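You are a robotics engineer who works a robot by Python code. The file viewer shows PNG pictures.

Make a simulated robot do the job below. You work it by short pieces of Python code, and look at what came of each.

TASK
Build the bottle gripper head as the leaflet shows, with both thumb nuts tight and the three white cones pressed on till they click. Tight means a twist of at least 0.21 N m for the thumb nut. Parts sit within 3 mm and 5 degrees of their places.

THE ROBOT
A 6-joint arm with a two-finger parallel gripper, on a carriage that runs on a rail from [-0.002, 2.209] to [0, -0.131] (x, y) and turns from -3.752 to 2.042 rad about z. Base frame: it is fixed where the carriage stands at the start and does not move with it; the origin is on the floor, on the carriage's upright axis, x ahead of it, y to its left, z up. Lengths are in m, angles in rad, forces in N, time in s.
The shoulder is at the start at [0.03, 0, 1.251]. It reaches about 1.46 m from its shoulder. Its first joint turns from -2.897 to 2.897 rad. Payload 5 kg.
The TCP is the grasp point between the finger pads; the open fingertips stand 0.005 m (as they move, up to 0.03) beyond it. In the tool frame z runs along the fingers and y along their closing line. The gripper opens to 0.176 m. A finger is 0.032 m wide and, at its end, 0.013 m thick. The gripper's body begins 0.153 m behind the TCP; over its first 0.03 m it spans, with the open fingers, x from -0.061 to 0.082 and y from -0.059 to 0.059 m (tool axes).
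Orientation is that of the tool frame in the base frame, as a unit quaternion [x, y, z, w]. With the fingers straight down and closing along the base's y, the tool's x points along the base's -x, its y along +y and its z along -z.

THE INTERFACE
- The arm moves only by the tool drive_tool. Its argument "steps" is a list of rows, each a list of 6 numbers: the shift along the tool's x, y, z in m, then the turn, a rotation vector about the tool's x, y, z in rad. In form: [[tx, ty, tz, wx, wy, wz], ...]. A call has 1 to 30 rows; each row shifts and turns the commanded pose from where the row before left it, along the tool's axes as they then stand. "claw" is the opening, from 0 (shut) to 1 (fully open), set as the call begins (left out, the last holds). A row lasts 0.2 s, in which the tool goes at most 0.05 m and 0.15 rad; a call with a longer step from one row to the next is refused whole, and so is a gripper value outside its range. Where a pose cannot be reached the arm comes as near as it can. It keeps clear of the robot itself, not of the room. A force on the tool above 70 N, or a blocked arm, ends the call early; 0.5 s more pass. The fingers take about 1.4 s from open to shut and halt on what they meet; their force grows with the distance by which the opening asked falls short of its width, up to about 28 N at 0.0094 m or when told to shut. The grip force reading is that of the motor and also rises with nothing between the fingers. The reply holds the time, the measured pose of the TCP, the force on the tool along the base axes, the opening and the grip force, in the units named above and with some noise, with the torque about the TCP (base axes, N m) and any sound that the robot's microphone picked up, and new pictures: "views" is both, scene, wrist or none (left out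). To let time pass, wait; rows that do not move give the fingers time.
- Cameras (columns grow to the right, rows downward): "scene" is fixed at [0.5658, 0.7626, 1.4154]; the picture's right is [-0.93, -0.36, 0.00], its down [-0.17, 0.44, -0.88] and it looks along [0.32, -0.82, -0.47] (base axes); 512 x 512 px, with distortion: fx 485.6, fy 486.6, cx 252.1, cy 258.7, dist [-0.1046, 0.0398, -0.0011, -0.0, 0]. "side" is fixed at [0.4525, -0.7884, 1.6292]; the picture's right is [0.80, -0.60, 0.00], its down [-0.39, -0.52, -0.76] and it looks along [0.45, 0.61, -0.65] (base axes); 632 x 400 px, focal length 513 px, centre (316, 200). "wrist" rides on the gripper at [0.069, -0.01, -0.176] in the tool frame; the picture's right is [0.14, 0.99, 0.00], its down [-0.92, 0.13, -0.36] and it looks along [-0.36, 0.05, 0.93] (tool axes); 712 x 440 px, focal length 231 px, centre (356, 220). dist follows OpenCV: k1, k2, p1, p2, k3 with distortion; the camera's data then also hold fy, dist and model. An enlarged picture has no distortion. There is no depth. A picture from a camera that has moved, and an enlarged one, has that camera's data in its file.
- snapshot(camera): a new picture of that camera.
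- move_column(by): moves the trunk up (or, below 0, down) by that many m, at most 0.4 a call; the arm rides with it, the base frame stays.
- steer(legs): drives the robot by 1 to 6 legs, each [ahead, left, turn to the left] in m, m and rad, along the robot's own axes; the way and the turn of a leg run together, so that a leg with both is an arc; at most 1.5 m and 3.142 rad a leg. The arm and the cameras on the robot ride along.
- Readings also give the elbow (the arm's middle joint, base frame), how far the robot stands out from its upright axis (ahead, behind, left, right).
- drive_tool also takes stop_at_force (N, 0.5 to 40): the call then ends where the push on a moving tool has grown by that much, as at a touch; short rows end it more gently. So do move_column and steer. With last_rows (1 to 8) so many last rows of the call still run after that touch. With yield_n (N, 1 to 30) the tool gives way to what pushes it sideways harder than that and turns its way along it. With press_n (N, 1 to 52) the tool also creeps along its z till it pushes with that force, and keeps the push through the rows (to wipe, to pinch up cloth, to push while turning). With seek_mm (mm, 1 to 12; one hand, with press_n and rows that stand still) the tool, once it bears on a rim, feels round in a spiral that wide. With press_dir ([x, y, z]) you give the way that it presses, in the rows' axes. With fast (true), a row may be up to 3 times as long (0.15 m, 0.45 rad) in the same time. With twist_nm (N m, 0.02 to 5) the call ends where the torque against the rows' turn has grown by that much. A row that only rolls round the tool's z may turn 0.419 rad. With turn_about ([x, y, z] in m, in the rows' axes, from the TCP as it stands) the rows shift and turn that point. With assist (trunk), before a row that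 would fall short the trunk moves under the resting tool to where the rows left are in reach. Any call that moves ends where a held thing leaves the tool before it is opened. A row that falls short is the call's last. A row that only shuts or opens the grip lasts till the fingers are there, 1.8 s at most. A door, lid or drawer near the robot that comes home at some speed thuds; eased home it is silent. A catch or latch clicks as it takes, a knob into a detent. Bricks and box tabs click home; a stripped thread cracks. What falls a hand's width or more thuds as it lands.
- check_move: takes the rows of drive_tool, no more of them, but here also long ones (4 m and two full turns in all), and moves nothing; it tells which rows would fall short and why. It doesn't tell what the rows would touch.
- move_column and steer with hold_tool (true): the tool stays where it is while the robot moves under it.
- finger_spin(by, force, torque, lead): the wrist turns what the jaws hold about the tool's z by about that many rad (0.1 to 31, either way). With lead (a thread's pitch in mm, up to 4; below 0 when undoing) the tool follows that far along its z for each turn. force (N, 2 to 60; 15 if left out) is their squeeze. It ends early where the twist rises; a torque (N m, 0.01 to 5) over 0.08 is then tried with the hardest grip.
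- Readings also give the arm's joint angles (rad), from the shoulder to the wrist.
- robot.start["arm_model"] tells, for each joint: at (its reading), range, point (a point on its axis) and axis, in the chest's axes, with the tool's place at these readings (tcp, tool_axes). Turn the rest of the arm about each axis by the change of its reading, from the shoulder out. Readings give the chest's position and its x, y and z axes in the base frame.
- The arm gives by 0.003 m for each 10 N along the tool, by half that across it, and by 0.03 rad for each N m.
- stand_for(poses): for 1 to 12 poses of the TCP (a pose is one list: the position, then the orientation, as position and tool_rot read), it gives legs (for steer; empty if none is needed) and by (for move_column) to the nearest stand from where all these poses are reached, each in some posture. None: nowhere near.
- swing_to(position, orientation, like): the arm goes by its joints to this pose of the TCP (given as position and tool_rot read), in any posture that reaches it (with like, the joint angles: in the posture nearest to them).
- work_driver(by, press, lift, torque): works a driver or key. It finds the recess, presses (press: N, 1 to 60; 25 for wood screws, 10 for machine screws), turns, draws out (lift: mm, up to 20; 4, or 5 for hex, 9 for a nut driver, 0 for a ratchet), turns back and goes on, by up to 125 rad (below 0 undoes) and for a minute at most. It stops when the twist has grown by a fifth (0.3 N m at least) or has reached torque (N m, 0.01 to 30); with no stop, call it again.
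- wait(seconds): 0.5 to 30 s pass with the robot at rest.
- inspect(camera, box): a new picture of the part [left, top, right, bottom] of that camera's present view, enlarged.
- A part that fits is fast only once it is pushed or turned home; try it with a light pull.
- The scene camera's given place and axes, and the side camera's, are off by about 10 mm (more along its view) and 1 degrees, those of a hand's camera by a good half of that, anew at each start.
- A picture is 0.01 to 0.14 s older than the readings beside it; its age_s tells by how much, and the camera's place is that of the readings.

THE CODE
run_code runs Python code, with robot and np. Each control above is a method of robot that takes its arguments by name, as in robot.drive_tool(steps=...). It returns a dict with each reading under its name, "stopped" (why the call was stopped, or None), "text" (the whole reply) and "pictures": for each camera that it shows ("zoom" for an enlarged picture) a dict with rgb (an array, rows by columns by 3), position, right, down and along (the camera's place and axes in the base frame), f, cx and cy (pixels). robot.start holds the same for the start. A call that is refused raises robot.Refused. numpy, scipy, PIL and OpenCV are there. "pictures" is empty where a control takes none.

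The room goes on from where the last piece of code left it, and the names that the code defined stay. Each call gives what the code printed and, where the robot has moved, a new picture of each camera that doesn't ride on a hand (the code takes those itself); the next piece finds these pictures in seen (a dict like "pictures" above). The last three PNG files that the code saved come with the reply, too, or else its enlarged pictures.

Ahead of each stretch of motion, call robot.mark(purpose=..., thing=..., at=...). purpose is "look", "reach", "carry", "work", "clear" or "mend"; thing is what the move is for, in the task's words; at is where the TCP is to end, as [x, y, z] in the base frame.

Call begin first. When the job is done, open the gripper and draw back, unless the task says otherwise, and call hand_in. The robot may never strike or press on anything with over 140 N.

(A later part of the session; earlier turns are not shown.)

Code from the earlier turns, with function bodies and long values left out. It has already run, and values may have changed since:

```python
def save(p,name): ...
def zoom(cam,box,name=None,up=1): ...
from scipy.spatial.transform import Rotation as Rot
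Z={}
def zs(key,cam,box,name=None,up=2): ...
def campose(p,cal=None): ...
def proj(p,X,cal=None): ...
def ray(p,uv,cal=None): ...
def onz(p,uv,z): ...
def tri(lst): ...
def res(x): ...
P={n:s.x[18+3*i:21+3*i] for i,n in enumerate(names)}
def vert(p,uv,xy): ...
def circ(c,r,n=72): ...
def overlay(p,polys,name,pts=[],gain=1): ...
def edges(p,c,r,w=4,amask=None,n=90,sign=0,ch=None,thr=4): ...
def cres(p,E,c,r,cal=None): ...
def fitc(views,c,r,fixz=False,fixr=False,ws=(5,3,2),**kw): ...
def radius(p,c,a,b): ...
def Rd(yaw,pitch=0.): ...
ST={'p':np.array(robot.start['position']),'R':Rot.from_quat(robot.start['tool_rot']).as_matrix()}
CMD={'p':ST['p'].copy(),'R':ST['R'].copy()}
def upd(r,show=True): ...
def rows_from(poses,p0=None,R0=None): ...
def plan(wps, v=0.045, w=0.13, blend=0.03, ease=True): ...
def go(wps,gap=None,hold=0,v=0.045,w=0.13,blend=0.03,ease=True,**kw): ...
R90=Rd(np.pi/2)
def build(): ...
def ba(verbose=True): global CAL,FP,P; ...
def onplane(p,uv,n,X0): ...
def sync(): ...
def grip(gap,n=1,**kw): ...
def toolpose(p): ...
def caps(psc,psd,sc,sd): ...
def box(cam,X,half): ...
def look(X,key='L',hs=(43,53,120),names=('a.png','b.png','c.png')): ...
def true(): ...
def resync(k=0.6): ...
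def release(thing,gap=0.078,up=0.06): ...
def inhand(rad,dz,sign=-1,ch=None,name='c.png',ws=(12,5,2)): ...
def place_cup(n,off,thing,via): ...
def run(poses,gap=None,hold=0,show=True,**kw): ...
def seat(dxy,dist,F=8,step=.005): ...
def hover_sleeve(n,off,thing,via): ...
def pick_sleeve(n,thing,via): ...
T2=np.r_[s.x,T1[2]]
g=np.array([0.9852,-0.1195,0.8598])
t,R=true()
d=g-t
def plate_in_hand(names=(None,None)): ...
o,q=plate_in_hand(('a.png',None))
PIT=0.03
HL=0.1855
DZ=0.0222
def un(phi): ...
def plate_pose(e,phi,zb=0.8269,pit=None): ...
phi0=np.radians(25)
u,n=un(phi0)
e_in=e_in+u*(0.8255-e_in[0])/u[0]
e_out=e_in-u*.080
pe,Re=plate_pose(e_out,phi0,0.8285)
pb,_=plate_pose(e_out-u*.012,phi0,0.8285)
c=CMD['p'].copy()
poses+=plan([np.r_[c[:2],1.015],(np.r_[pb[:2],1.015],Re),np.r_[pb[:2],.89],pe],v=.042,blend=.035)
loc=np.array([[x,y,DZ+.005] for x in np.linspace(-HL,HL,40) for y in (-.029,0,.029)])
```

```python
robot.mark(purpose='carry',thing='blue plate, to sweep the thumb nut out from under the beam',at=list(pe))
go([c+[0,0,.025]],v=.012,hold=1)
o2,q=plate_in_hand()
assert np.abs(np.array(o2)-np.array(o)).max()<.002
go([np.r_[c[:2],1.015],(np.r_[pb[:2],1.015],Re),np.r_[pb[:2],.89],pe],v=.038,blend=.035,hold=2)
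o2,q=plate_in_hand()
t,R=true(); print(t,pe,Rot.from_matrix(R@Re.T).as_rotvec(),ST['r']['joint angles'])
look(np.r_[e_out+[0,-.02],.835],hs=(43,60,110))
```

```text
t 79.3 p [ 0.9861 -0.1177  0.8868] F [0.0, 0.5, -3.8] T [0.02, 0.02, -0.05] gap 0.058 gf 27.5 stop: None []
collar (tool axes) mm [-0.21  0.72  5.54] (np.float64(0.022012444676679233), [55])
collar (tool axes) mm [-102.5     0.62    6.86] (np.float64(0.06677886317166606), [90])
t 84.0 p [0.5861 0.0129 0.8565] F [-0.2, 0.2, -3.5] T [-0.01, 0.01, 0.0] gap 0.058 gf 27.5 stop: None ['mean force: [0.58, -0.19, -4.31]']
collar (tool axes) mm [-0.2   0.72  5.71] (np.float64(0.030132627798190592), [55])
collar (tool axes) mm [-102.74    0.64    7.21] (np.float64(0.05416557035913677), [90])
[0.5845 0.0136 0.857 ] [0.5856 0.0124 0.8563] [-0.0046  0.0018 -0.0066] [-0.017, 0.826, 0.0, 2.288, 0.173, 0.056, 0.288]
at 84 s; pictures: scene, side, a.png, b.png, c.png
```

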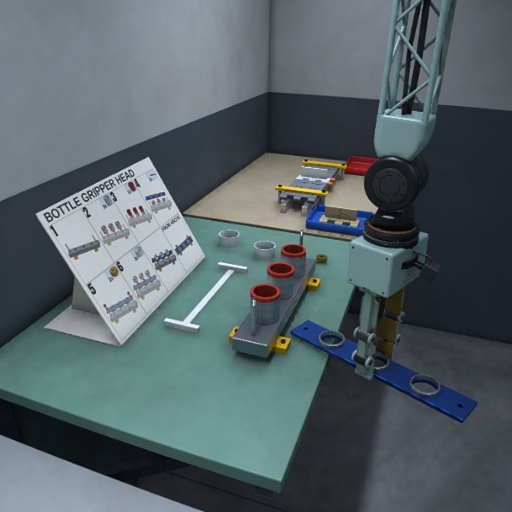

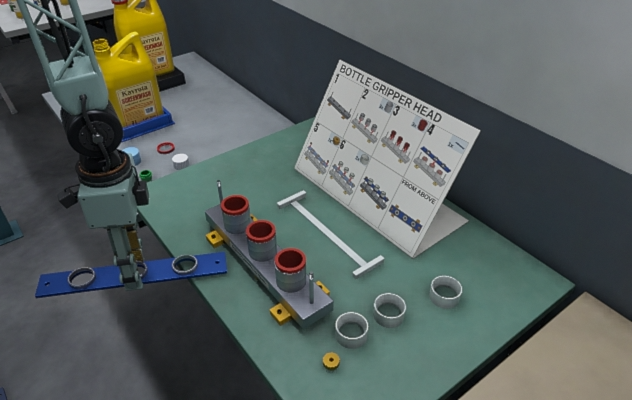

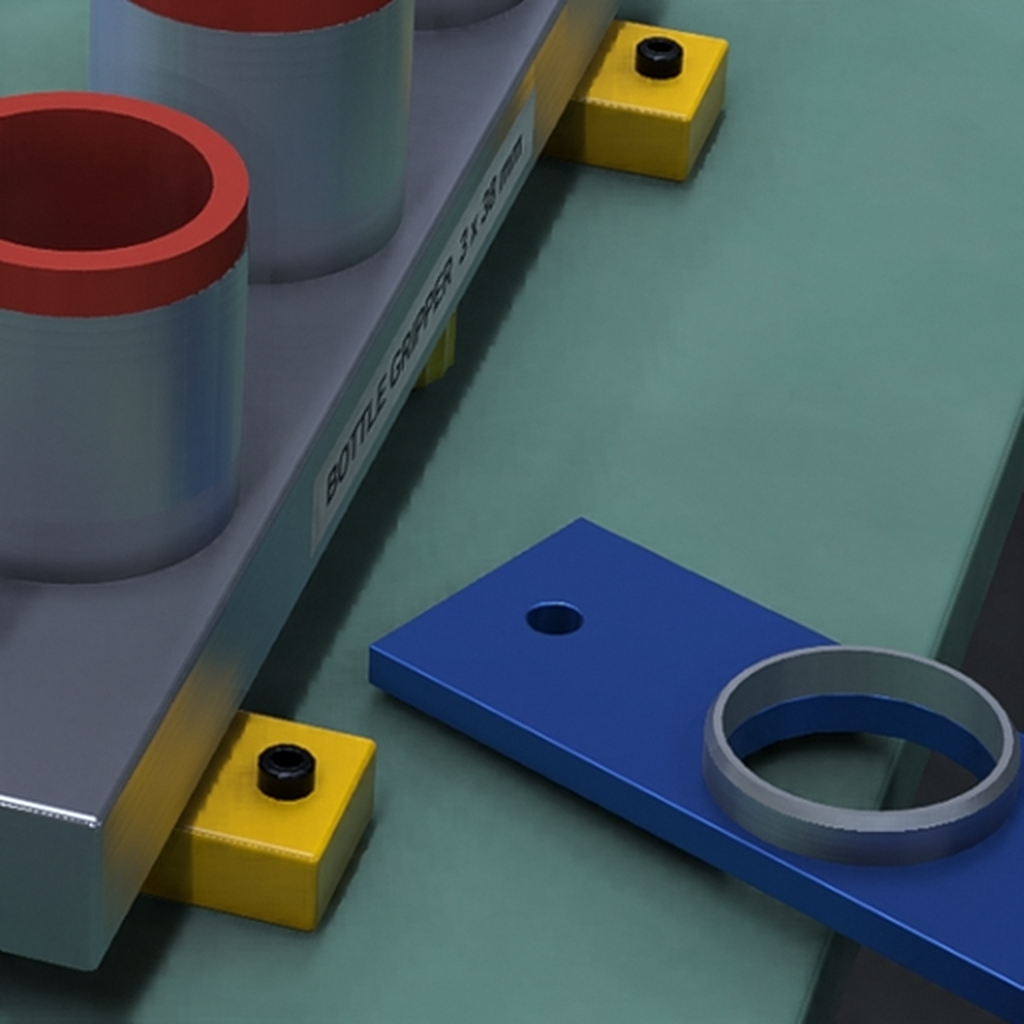

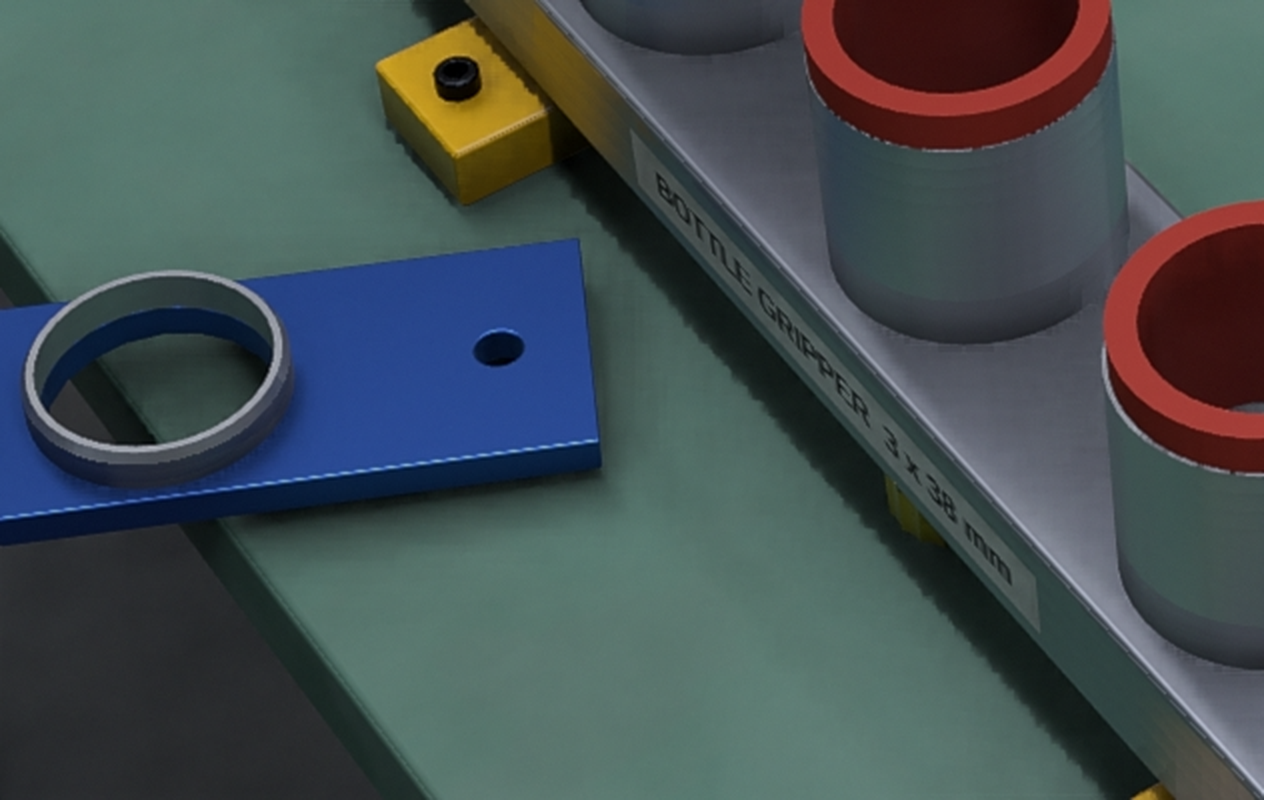

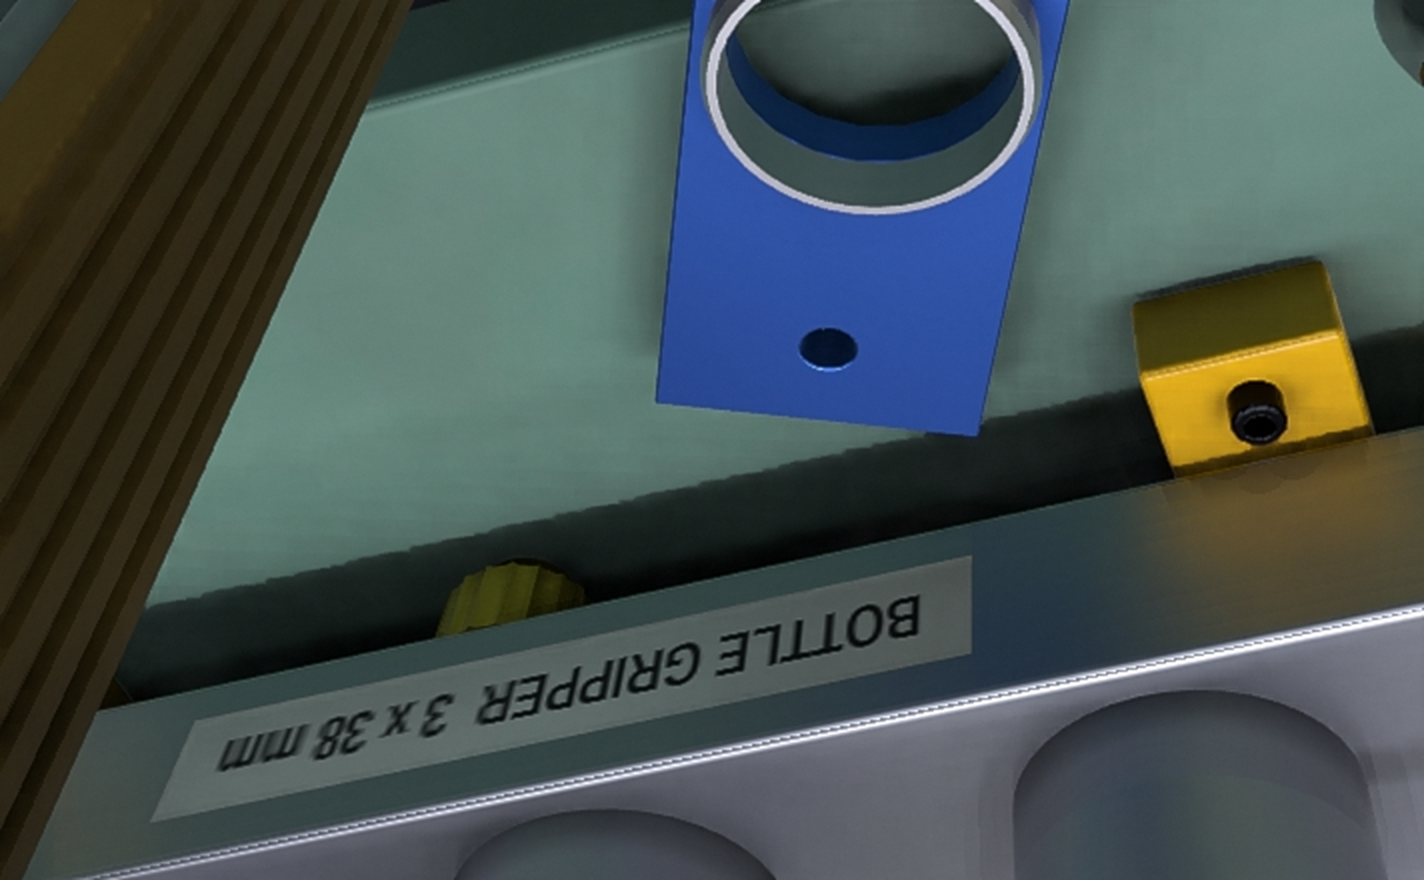

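```python
L=[Z['Lscene'],Z['Lside'],Z['Lwrist']]
for nm,uv in dict(hole=[(554.5,618),(498.5,347),(828,349)],far=[(370,647),(579,239),(978,436)],near=[(581,517),(599,440),(656,402)],foot=[(374,742),(457,156),(1142,378)],footB=[(317,862),(377,68),(1339,334)]).items():
    print(nm,tri(list(zip(L[:2],uv[:2]))),tri(list(zip(L,uv))))
f=tri(list(zip(L[:2],[(317,862),(377,68)]))); print('table',vert(L[0],(313,931),f))
print('beam bottom',onplane(L[2],(800,557),[1,0,0],np.array([.7799,0,0])),onplane(L[2],(1000,514),[1,0,0],np.array([.7799,0,0])),onplane(L[2],(800,733),[1,0,0],np.array([.7799,0,0])))
overlay(L[2],[circ(T2,.015),circ(T2-[0,0,.011],.015)],'a.png')
```

```text
hole [ 0.7374 -0.0567  0.8364] [ 0.7371 -0.0574  0.8362]
far [ 0.7657 -0.0386  0.8351] [ 0.7656 -0.0392  0.835 ]
near [ 0.7412 -0.0902  0.8355] [ 0.7409 -0.091   0.8354]
foot [ 0.7558 -0.0063  0.8397] [ 0.7557 -0.0066  0.8394]
footB [0.7554 0.0281 0.8393] [0.7554 0.0278 0.8393]
table [0.7555 0.0281 0.8252]
beam bottom [ 0.7799 -0.0782  0.8388] [ 0.7799 -0.04    0.8389] [ 0.7799 -0.0748  0.8682]
at 84 s; pictures: a.png
```

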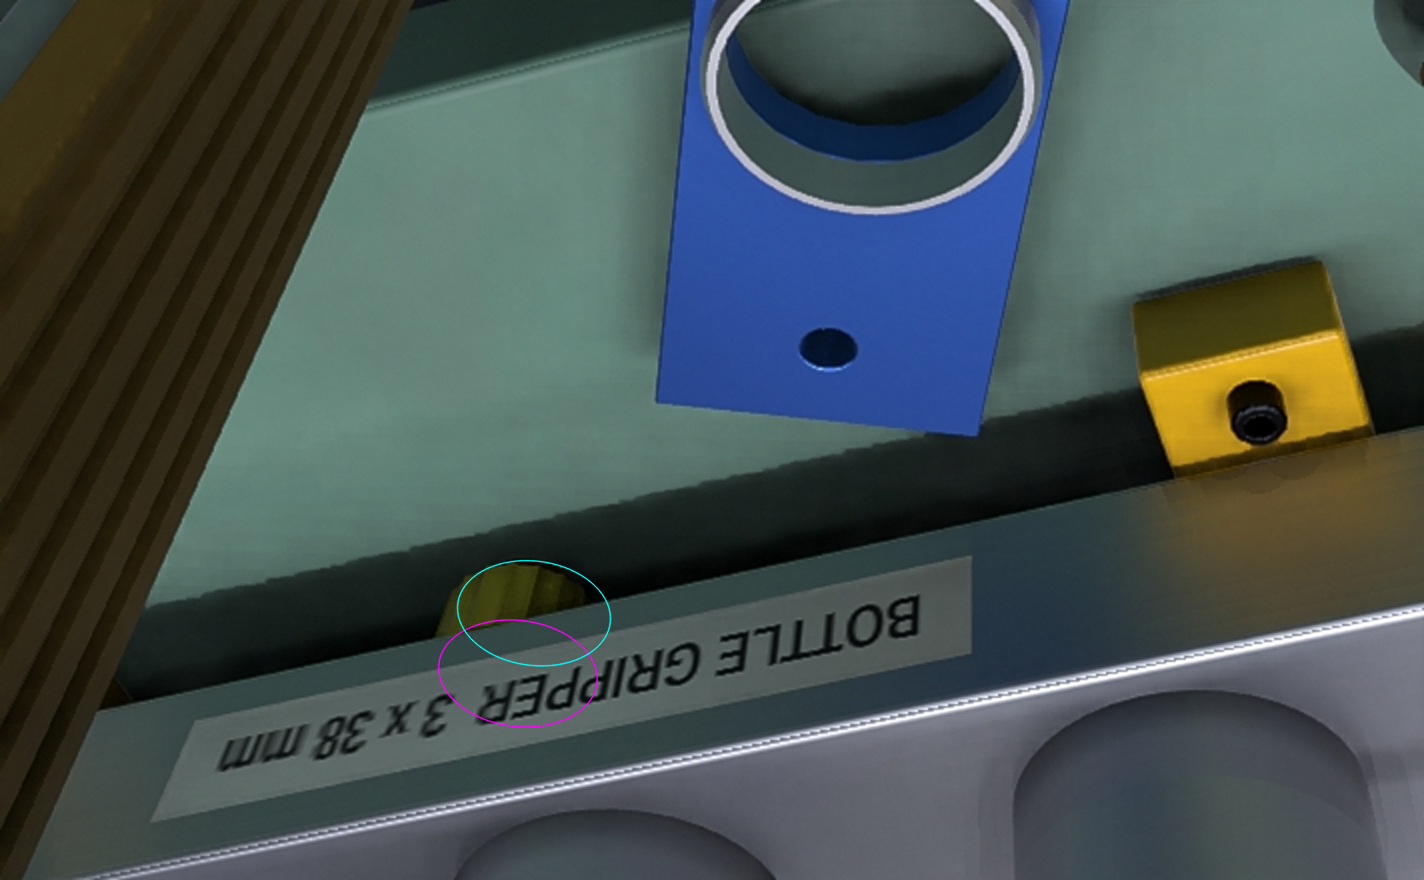

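```python
ZB=0.8278
T2=np.array([0.7943,-0.1415,0.8386])
e_in=T2[:2]-(.015+.006+.029)*n; e_in=e_in+u*(0.825-e_in[0])/u[0]
pi_,_=plate_pose(e_in,phi0,ZB)
robot.mark(purpose='work',thing='thumb nut under the beam',at=list(pi_))
poses=[plate_pose(e_out+(e_in-e_out)*s,phi0,ZB) for s in np.linspace(0,1,17)[1:]]
r=run(poses,stop_at_force=4)
t,R=true(); print(t,pi_,Rot.from_matrix(R@Re.T).as_rotvec(),ST['r']['joint angles'])
look(np.array([.78,-.11,.835]),hs=(43,60,110))
```

```text
t 87.7 p [ 0.6582 -0.0228  0.8578] F [0.0, -0.3, -4.0] T [-0.05, -0.05, 0.0] gap 0.058 gf 27.5 stop: None []
[ 0.6578 -0.0224  0.8571] [ 0.6576 -0.0226  0.8556] [-0.0067 -0.0043 -0.0051] [0.038, 0.848, 0.0, 2.135, 0.031, 0.182, 0.372]
at 88 s; pictures: scene, side, a.png, b.png, c.png
```

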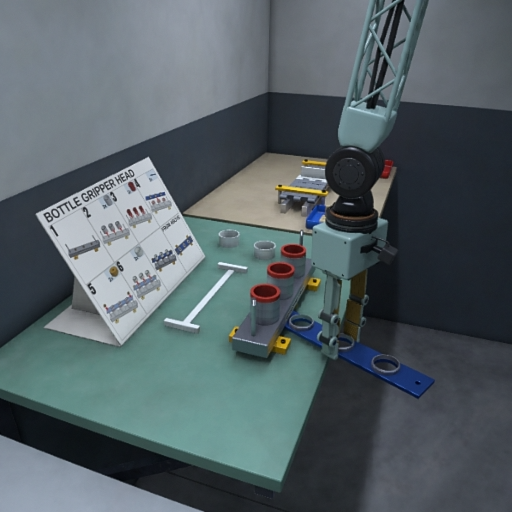

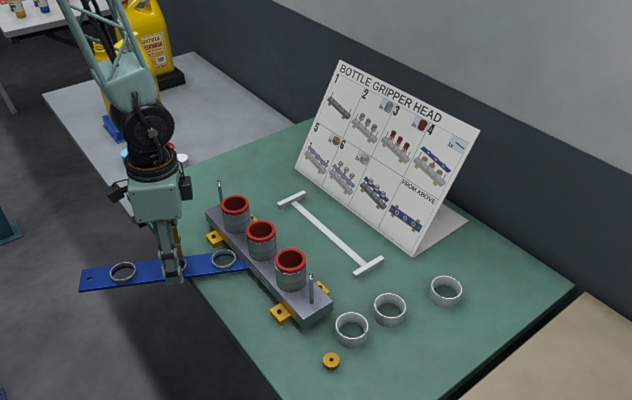

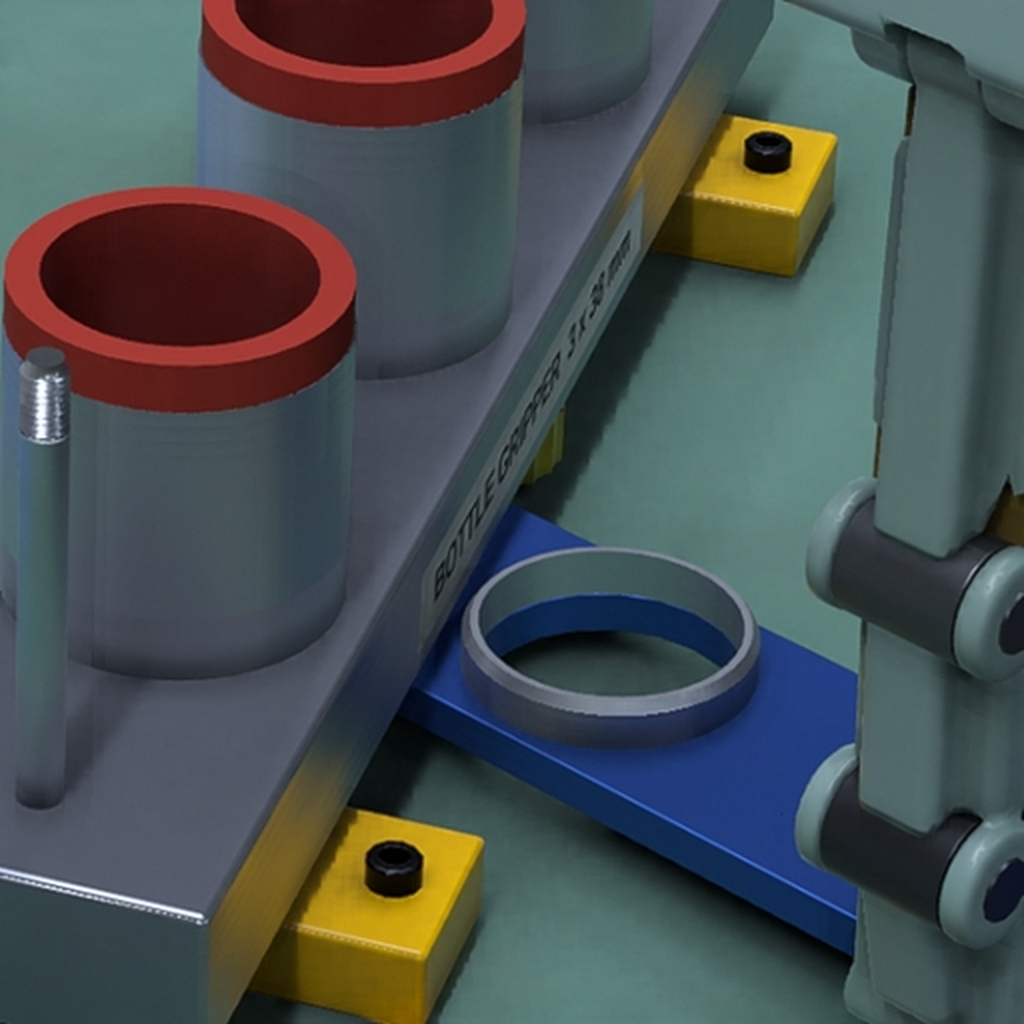

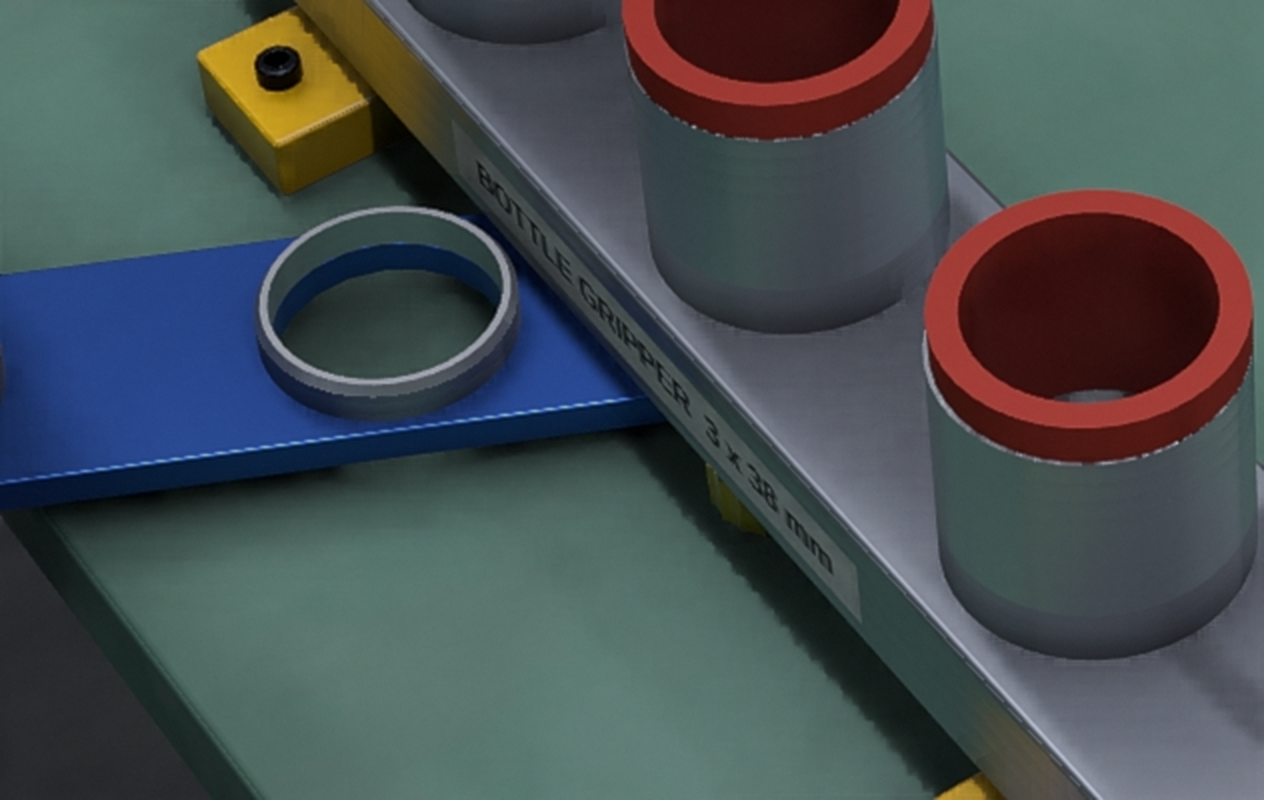

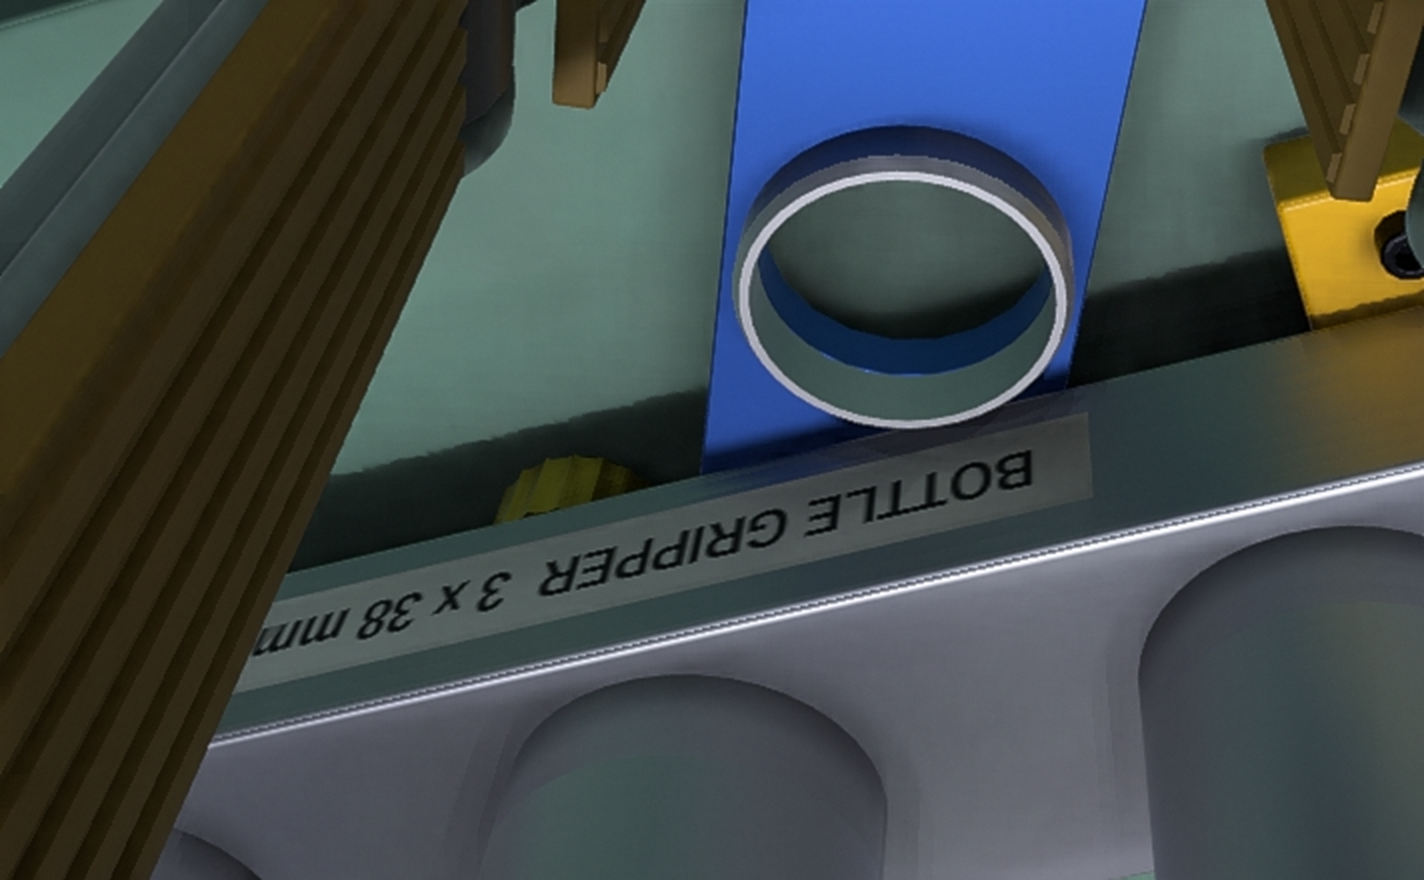

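```python
from scipy.optimize import brentq
ZB=0.8272
def sweep(nut,xend,phi,m=.0145,ds=.005,phimax=np.radians(58)):
    nut=np.array(nut[:2],float); out=[]
    while nut[0]>xend:
        f=lambda a:0.7490+.0843*np.cos(a)-(nut[0]+.044*np.sin(a)+m*np.cos(a))
        pa=phi if f(phi)<0 else (phimax if f(phimax)>0 else brentq(f,phi,phimax))
        phi=min(pa,phi+.05); u,n=un(phi); e=nut-.044*n+m*u; e=e-u*max(0,-f(phi))/u[0]
        out.append((nut.copy(),phi,e)); nut=nut+n*ds
    return out
SW=sweep(T2,0.729,phi0)
for nut,ph,e in SW:
    p_,R_=plate_pose(e,ph,ZB); u,n=un(ph); print(nut,np.degrees(ph).round(1),e,p_,'near corner',e+.029*n)
k=[i for i,s in enumerate(SW) if s[0][0]<.768][0]
poses=[plate_pose(e,ph,ZB) for _,ph,e in SW[:k+1]]
print(robot.check_move(steps=rows_from([plate_pose(e,ph,ZB) for _,ph,e in SW]))['text'])
robot.mark(purpose='work',thing='thumb nut under the beam',at=list(plate_pose(SW[-1][2],SW[-1][1],ZB)[0]))
r=run(poses,stop_at_force=5)
t,R=true(); print(t,CMD['p'],Rot.from_matrix(R@CMD['R'].T).as_rotvec(),ST['r']['joint angles'])
look(np.r_[SW[k][0],.835],hs=(43,60,110))
```

```text
[ 0.7943 -0.1415] 25.0 [ 0.8254 -0.1075] [ 0.658  -0.0294  0.855 ] near corner [ 0.8131 -0.1337]
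[ 0.7922 -0.146 ] 26.2 [ 0.8246 -0.113 ] [ 0.6589 -0.0314  0.855 ] near corner [ 0.8118 -0.139 ]
[ 0.79   -0.1505] 28.0 [ 0.8234 -0.1185] [ 0.6603 -0.0317  0.855 ] near corner [ 0.8098 -0.1441]
[ 0.7876 -0.1549] 29.9 [ 0.8221 -0.124 ] [ 0.6619 -0.032   0.855 ] near corner [ 0.8077 -0.1491]
[ 0.7851 -0.1593] 31.8 [ 0.8206 -0.1295] [ 0.6636 -0.0322  0.855 ] near corner [ 0.8054 -0.1542]
[ 0.7825 -0.1635] 33.8 [ 0.819 -0.135] [ 0.6655 -0.0322  0.855 ] near corner [ 0.8029 -0.1591]
[ 0.7797 -0.1677] 35.9 [ 0.8173 -0.1405] [ 0.6676 -0.0322  0.855 ] near corner [ 0.8003 -0.164 ]
[ 0.7768 -0.1717] 38.1 [ 0.8153 -0.146 ] [ 0.6699 -0.0321  0.855 ] near corner [ 0.7975 -0.1689]
[ 0.7737 -0.1757] 40.3 [ 0.8132 -0.1515] [ 0.6724 -0.0319  0.855 ] near corner [ 0.7945 -0.1736]
[ 0.7705 -0.1795] 42.7 [ 0.811 -0.157] [ 0.6752 -0.0317  0.855 ] near corner [ 0.7913 -0.1783]
[ 0.7671 -0.1831] 45.1 [ 0.8085 -0.1624] [ 0.6781 -0.0315  0.855 ] near corner [ 0.7879 -0.1828]
[ 0.7635 -0.1867] 47.6 [ 0.8058 -0.1677] [ 0.6813 -0.0312  0.855 ] near corner [ 0.7844 -0.1873]
[ 0.7598 -0.19  ] 50.2 [ 0.8029 -0.173 ] [ 0.6847 -0.031   0.855 ] near corner [ 0.7806 -0.1916]
[ 0.756  -0.1932] 52.9 [ 0.7998 -0.1783] [ 0.6884 -0.0309  0.855 ] near corner [ 0.7767 -0.1958]
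[ 0.752  -0.1963] 55.7 [ 0.7965 -0.1834] [ 0.6924 -0.0308  0.855 ] near corner [ 0.7726 -0.1998]
[ 0.7479 -0.1991] 58.0 [ 0.7929 -0.1881] [ 0.695  -0.0314  0.855 ] near corner [ 0.7683 -0.2034]
[ 0.7436 -0.2017] 58.0 [ 0.7886 -0.1907] [ 0.6907 -0.034   0.855 ] near corner [ 0.764  -0.2061]
[ 0.7394 -0.2044] 58.0 [ 0.7844 -0.1934] [ 0.6865 -0.0367  0.855 ] near corner [ 0.7598 -0.2087]
[ 0.7352 -0.207 ] 58.0 [ 0.7802 -0.196 ] [ 0.6823 -0.0393  0.855 ] near corner [ 0.7556 -0.2114]
[ 0.7309 -0.2097] 58.0 [ 0.7759 -0.1987] [ 0.678 -0.042  0.855] near corner [ 0.7513 -0.214 ]
every row is in reach
t 90.4 p [ 0.6788 -0.0305  0.8562] F [0.2, 0.2, -4.5] T [-0.01, -0.02, 0.01] gap 0.058 gf 27.4 stop: None []
[ 0.679  -0.0299  0.8555] [ 0.6781 -0.0315  0.855 ] [-0.0026  0.0016 -0.0047] [0.058, 0.859, 0.0, 2.086, 0.086, 0.22, 0.651]
at 90 s; pictures: scene, side, a.png, b.png, c.png
```

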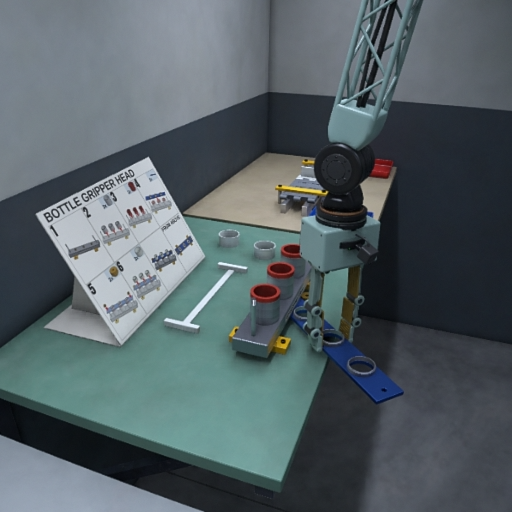

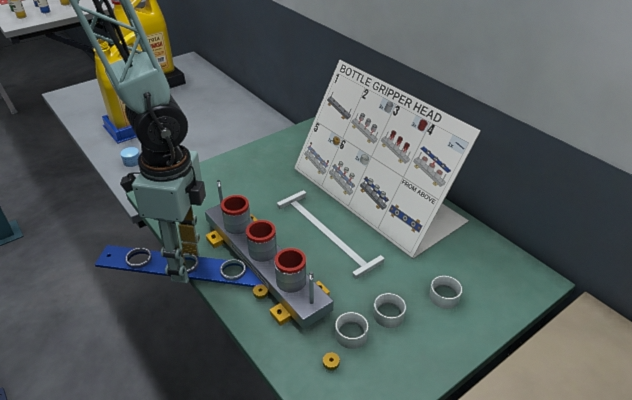

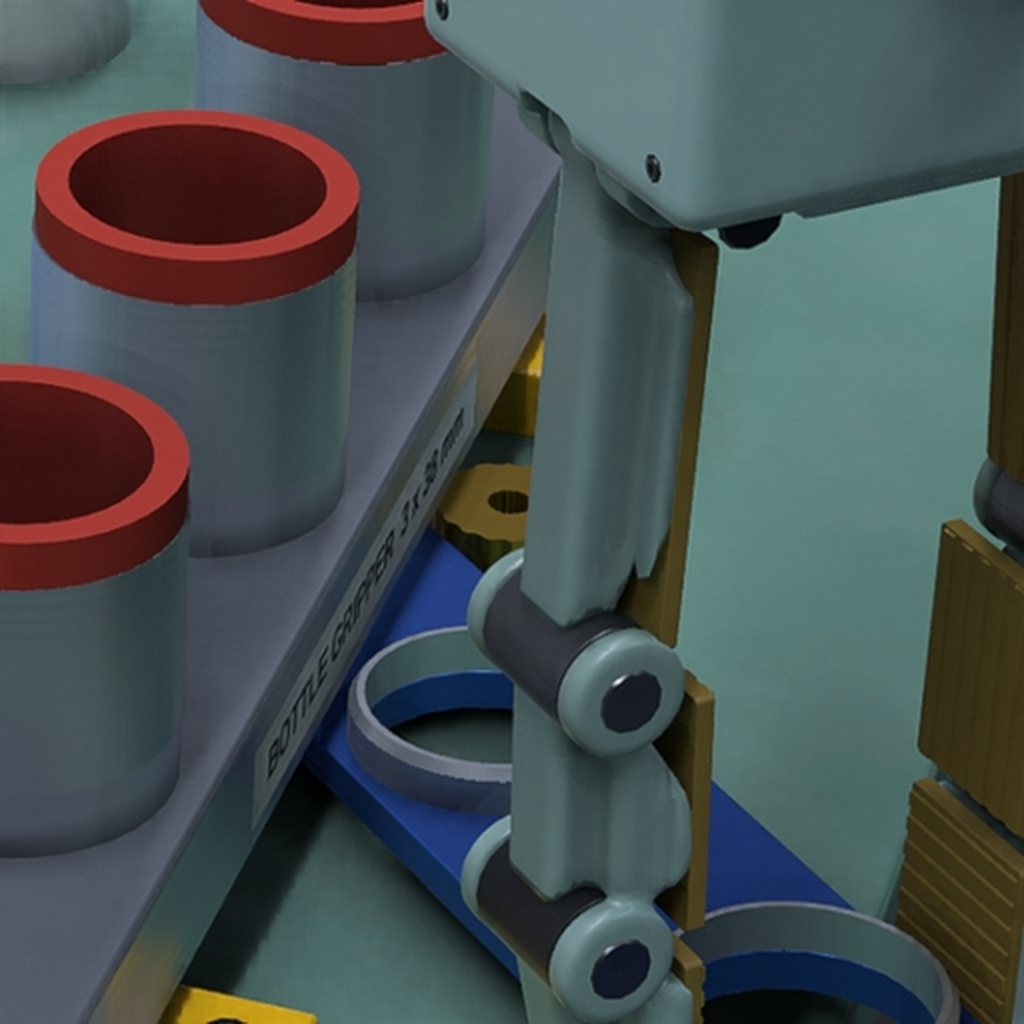

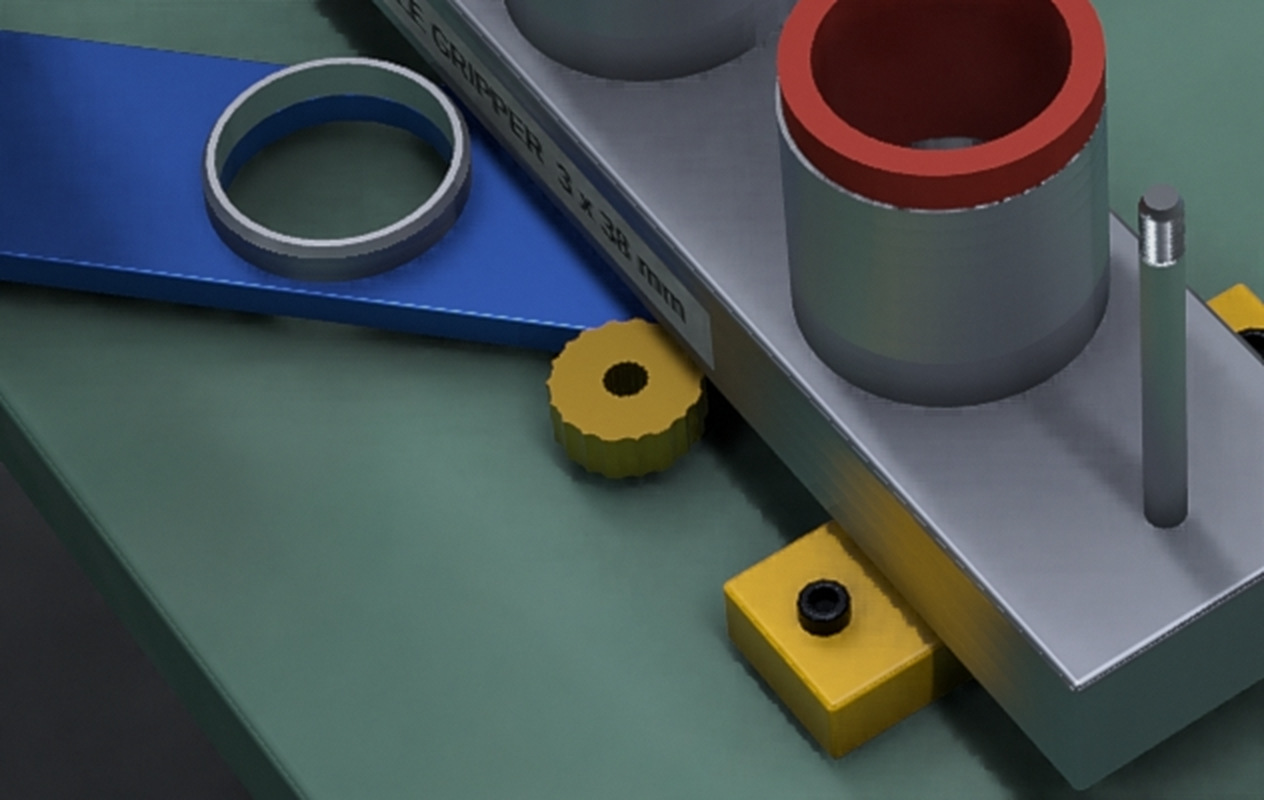

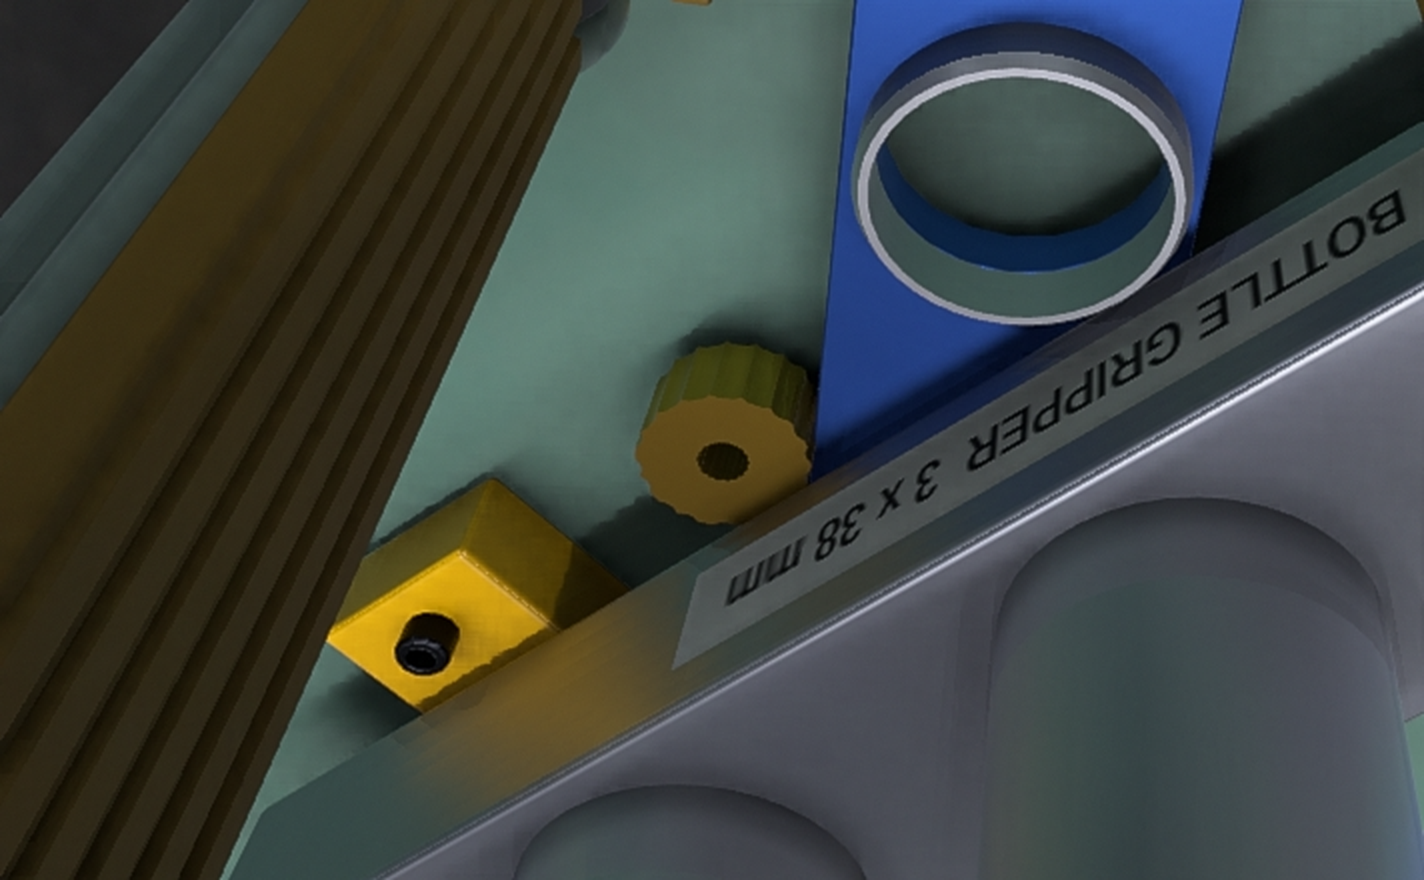

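```python
nut=onz(Z['Lside'],(625.5,379),.8386); print('nut',nut,SW[k][0],onz(Z['Lwrist'],(723,460),.8386))
assert np.linalg.norm(nut[:2]-SW[k][0])<.004
SW=sweep(T2,0.724,phi0)
r=run([plate_pose(e,ph,ZB) for _,ph,e in SW[k+1:]],stop_at_force=5)
assert not r['stopped']
e,ph=SW[-1][2],SW[-1][1]
pr,Rr=plate_pose(e+[-.028,.055],ph,ZB+.0005)
mid=0.5*(P['SA']+P['SB']); Rp=Rd(np.pi/2-.001)
hv=np.r_[mid[:2],0.9513+.006+DZ]
robot.mark(purpose='carry',thing='blue plate',at=[hv[0],hv[1],0.954])
c=CMD['p'].copy()
poses=plan([pr],v=.018,ease=False); CMD['p']=poses[-1][0]
poses+=plan([np.r_[pr[:2]+[-.004,0],1.015],(np.r_[hv[:2],1.015],Rp),hv],v=.038,blend=.03); CMD['p']=c
for p_,R_ in poses:
    X=p_+loc@R_.T; m=(X[:,0]>.776)&(X[:,0]<.857)&(X[:,1]>-.315)&(X[:,1]<.077)
    print(np.round(p_,3),'xmax %.3f'%X[:,0].max(),'low over beam',np.round(X[m,2].min(),3) if m.any() else None)
look(np.r_[SW[-1][0],.835],hs=(0,60,110))
```

```text
nut [ 0.7672 -0.1789  0.8386] [ 0.7671 -0.1831] [ 0.768  -0.1806  0.8386]
Traceback (most recent call last):
  File "code52", line 2, in <module>
    assert np.linalg.norm(nut[:2]-SW[k][0])<.004
           ^^^^^^^^^^^^^^^^^^^^^^^^^^^^^^^^^^^^^
AssertionError
at 90 s; pictures: none, as the robot has not moved
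```

```python
SW=sweep(T2,0.724,phi0)
r=run([plate_pose(e,ph,ZB) for _,ph,e in SW[k+1:]],stop_at_force=5)
assert not r['stopped']
e,ph=SW[-1][2],SW[-1][1]
pr,Rr=plate_pose(e+[-.028,.055],ph,ZB+.0005)
mid=0.5*(P['SA']+P['SB']); Rp=Rd(np.pi/2-.001)
hv=np.r_[mid[:2],0.9513+.006+DZ]
c=CMD['p'].copy()
poses=plan([pr],v=.018,ease=False); CMD['p']=poses[-1][0]
poses+=plan([np.r_[pr[:2]+[-.004,0],1.015],(np.r_[hv[:2],1.015],Rp),hv],v=.038,blend=.03); CMD['p']=c
for p_,R_ in poses:
    X=p_+loc@R_.T; m=(X[:,0]>.776)&(X[:,0]<.857)&(X[:,1]>-.315)&(X[:,1]<.077)
    print(np.round(p_,3),'xmax %.3f'%X[:,0].max(),'low over beam',np.round(X[m,2].min(),3) if m.any() else None)
look(np.r_[SW[-1][0],.835],hs=(0,60,110))
```

```text
t 92.8 p [ 0.6742 -0.0451  0.8579] F [0.8, 0.6, -3.1] T [0.06, 0.03, 0.05] gap 0.058 gf 27.2 stop: None []
[ 0.667 -0.031  0.855] xmax 0.789 low over beam 0.822
[ 0.66  -0.017  0.855] xmax 0.782 low over beam 0.822
[ 0.653 -0.003  0.855] xmax 0.775 low over beam None
[0.646 0.01  0.855] xmax 0.768 low over beam None
[0.645 0.01  0.87 ] xmax 0.768 low over beam None
[0.645 0.01  0.9  ] xmax 0.767 low over beam None
[0.644 0.01  0.936] xmax 0.766 low over beam None
[0.643 0.01  0.973] xmax 0.765 low over beam None
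[0.646 0.007 1.005] xmax 0.769 low over beam None
[ 0.667 -0.008  1.015] xmax 0.777 low over beam 0.983
[ 0.696 -0.031  1.015] xmax 0.792 low over beam 0.984
[ 0.726 -0.053  1.015] xmax 0.806 low over beam 0.985
[ 0.755 -0.075  1.015] xmax 0.819 low over beam 0.986
[ 0.784 -0.097  1.015] xmax 0.831 low over beam 0.987
[ 0.811 -0.116  1.011] xmax 0.840 low over beam 0.984
[ 0.815 -0.119  0.992] xmax 0.844 low over beam 0.965
[ 0.815 -0.119  0.98 ] xmax 0.844 low over beam 0.952
at 93 s; pictures: scene, side, b.png, c.png
```

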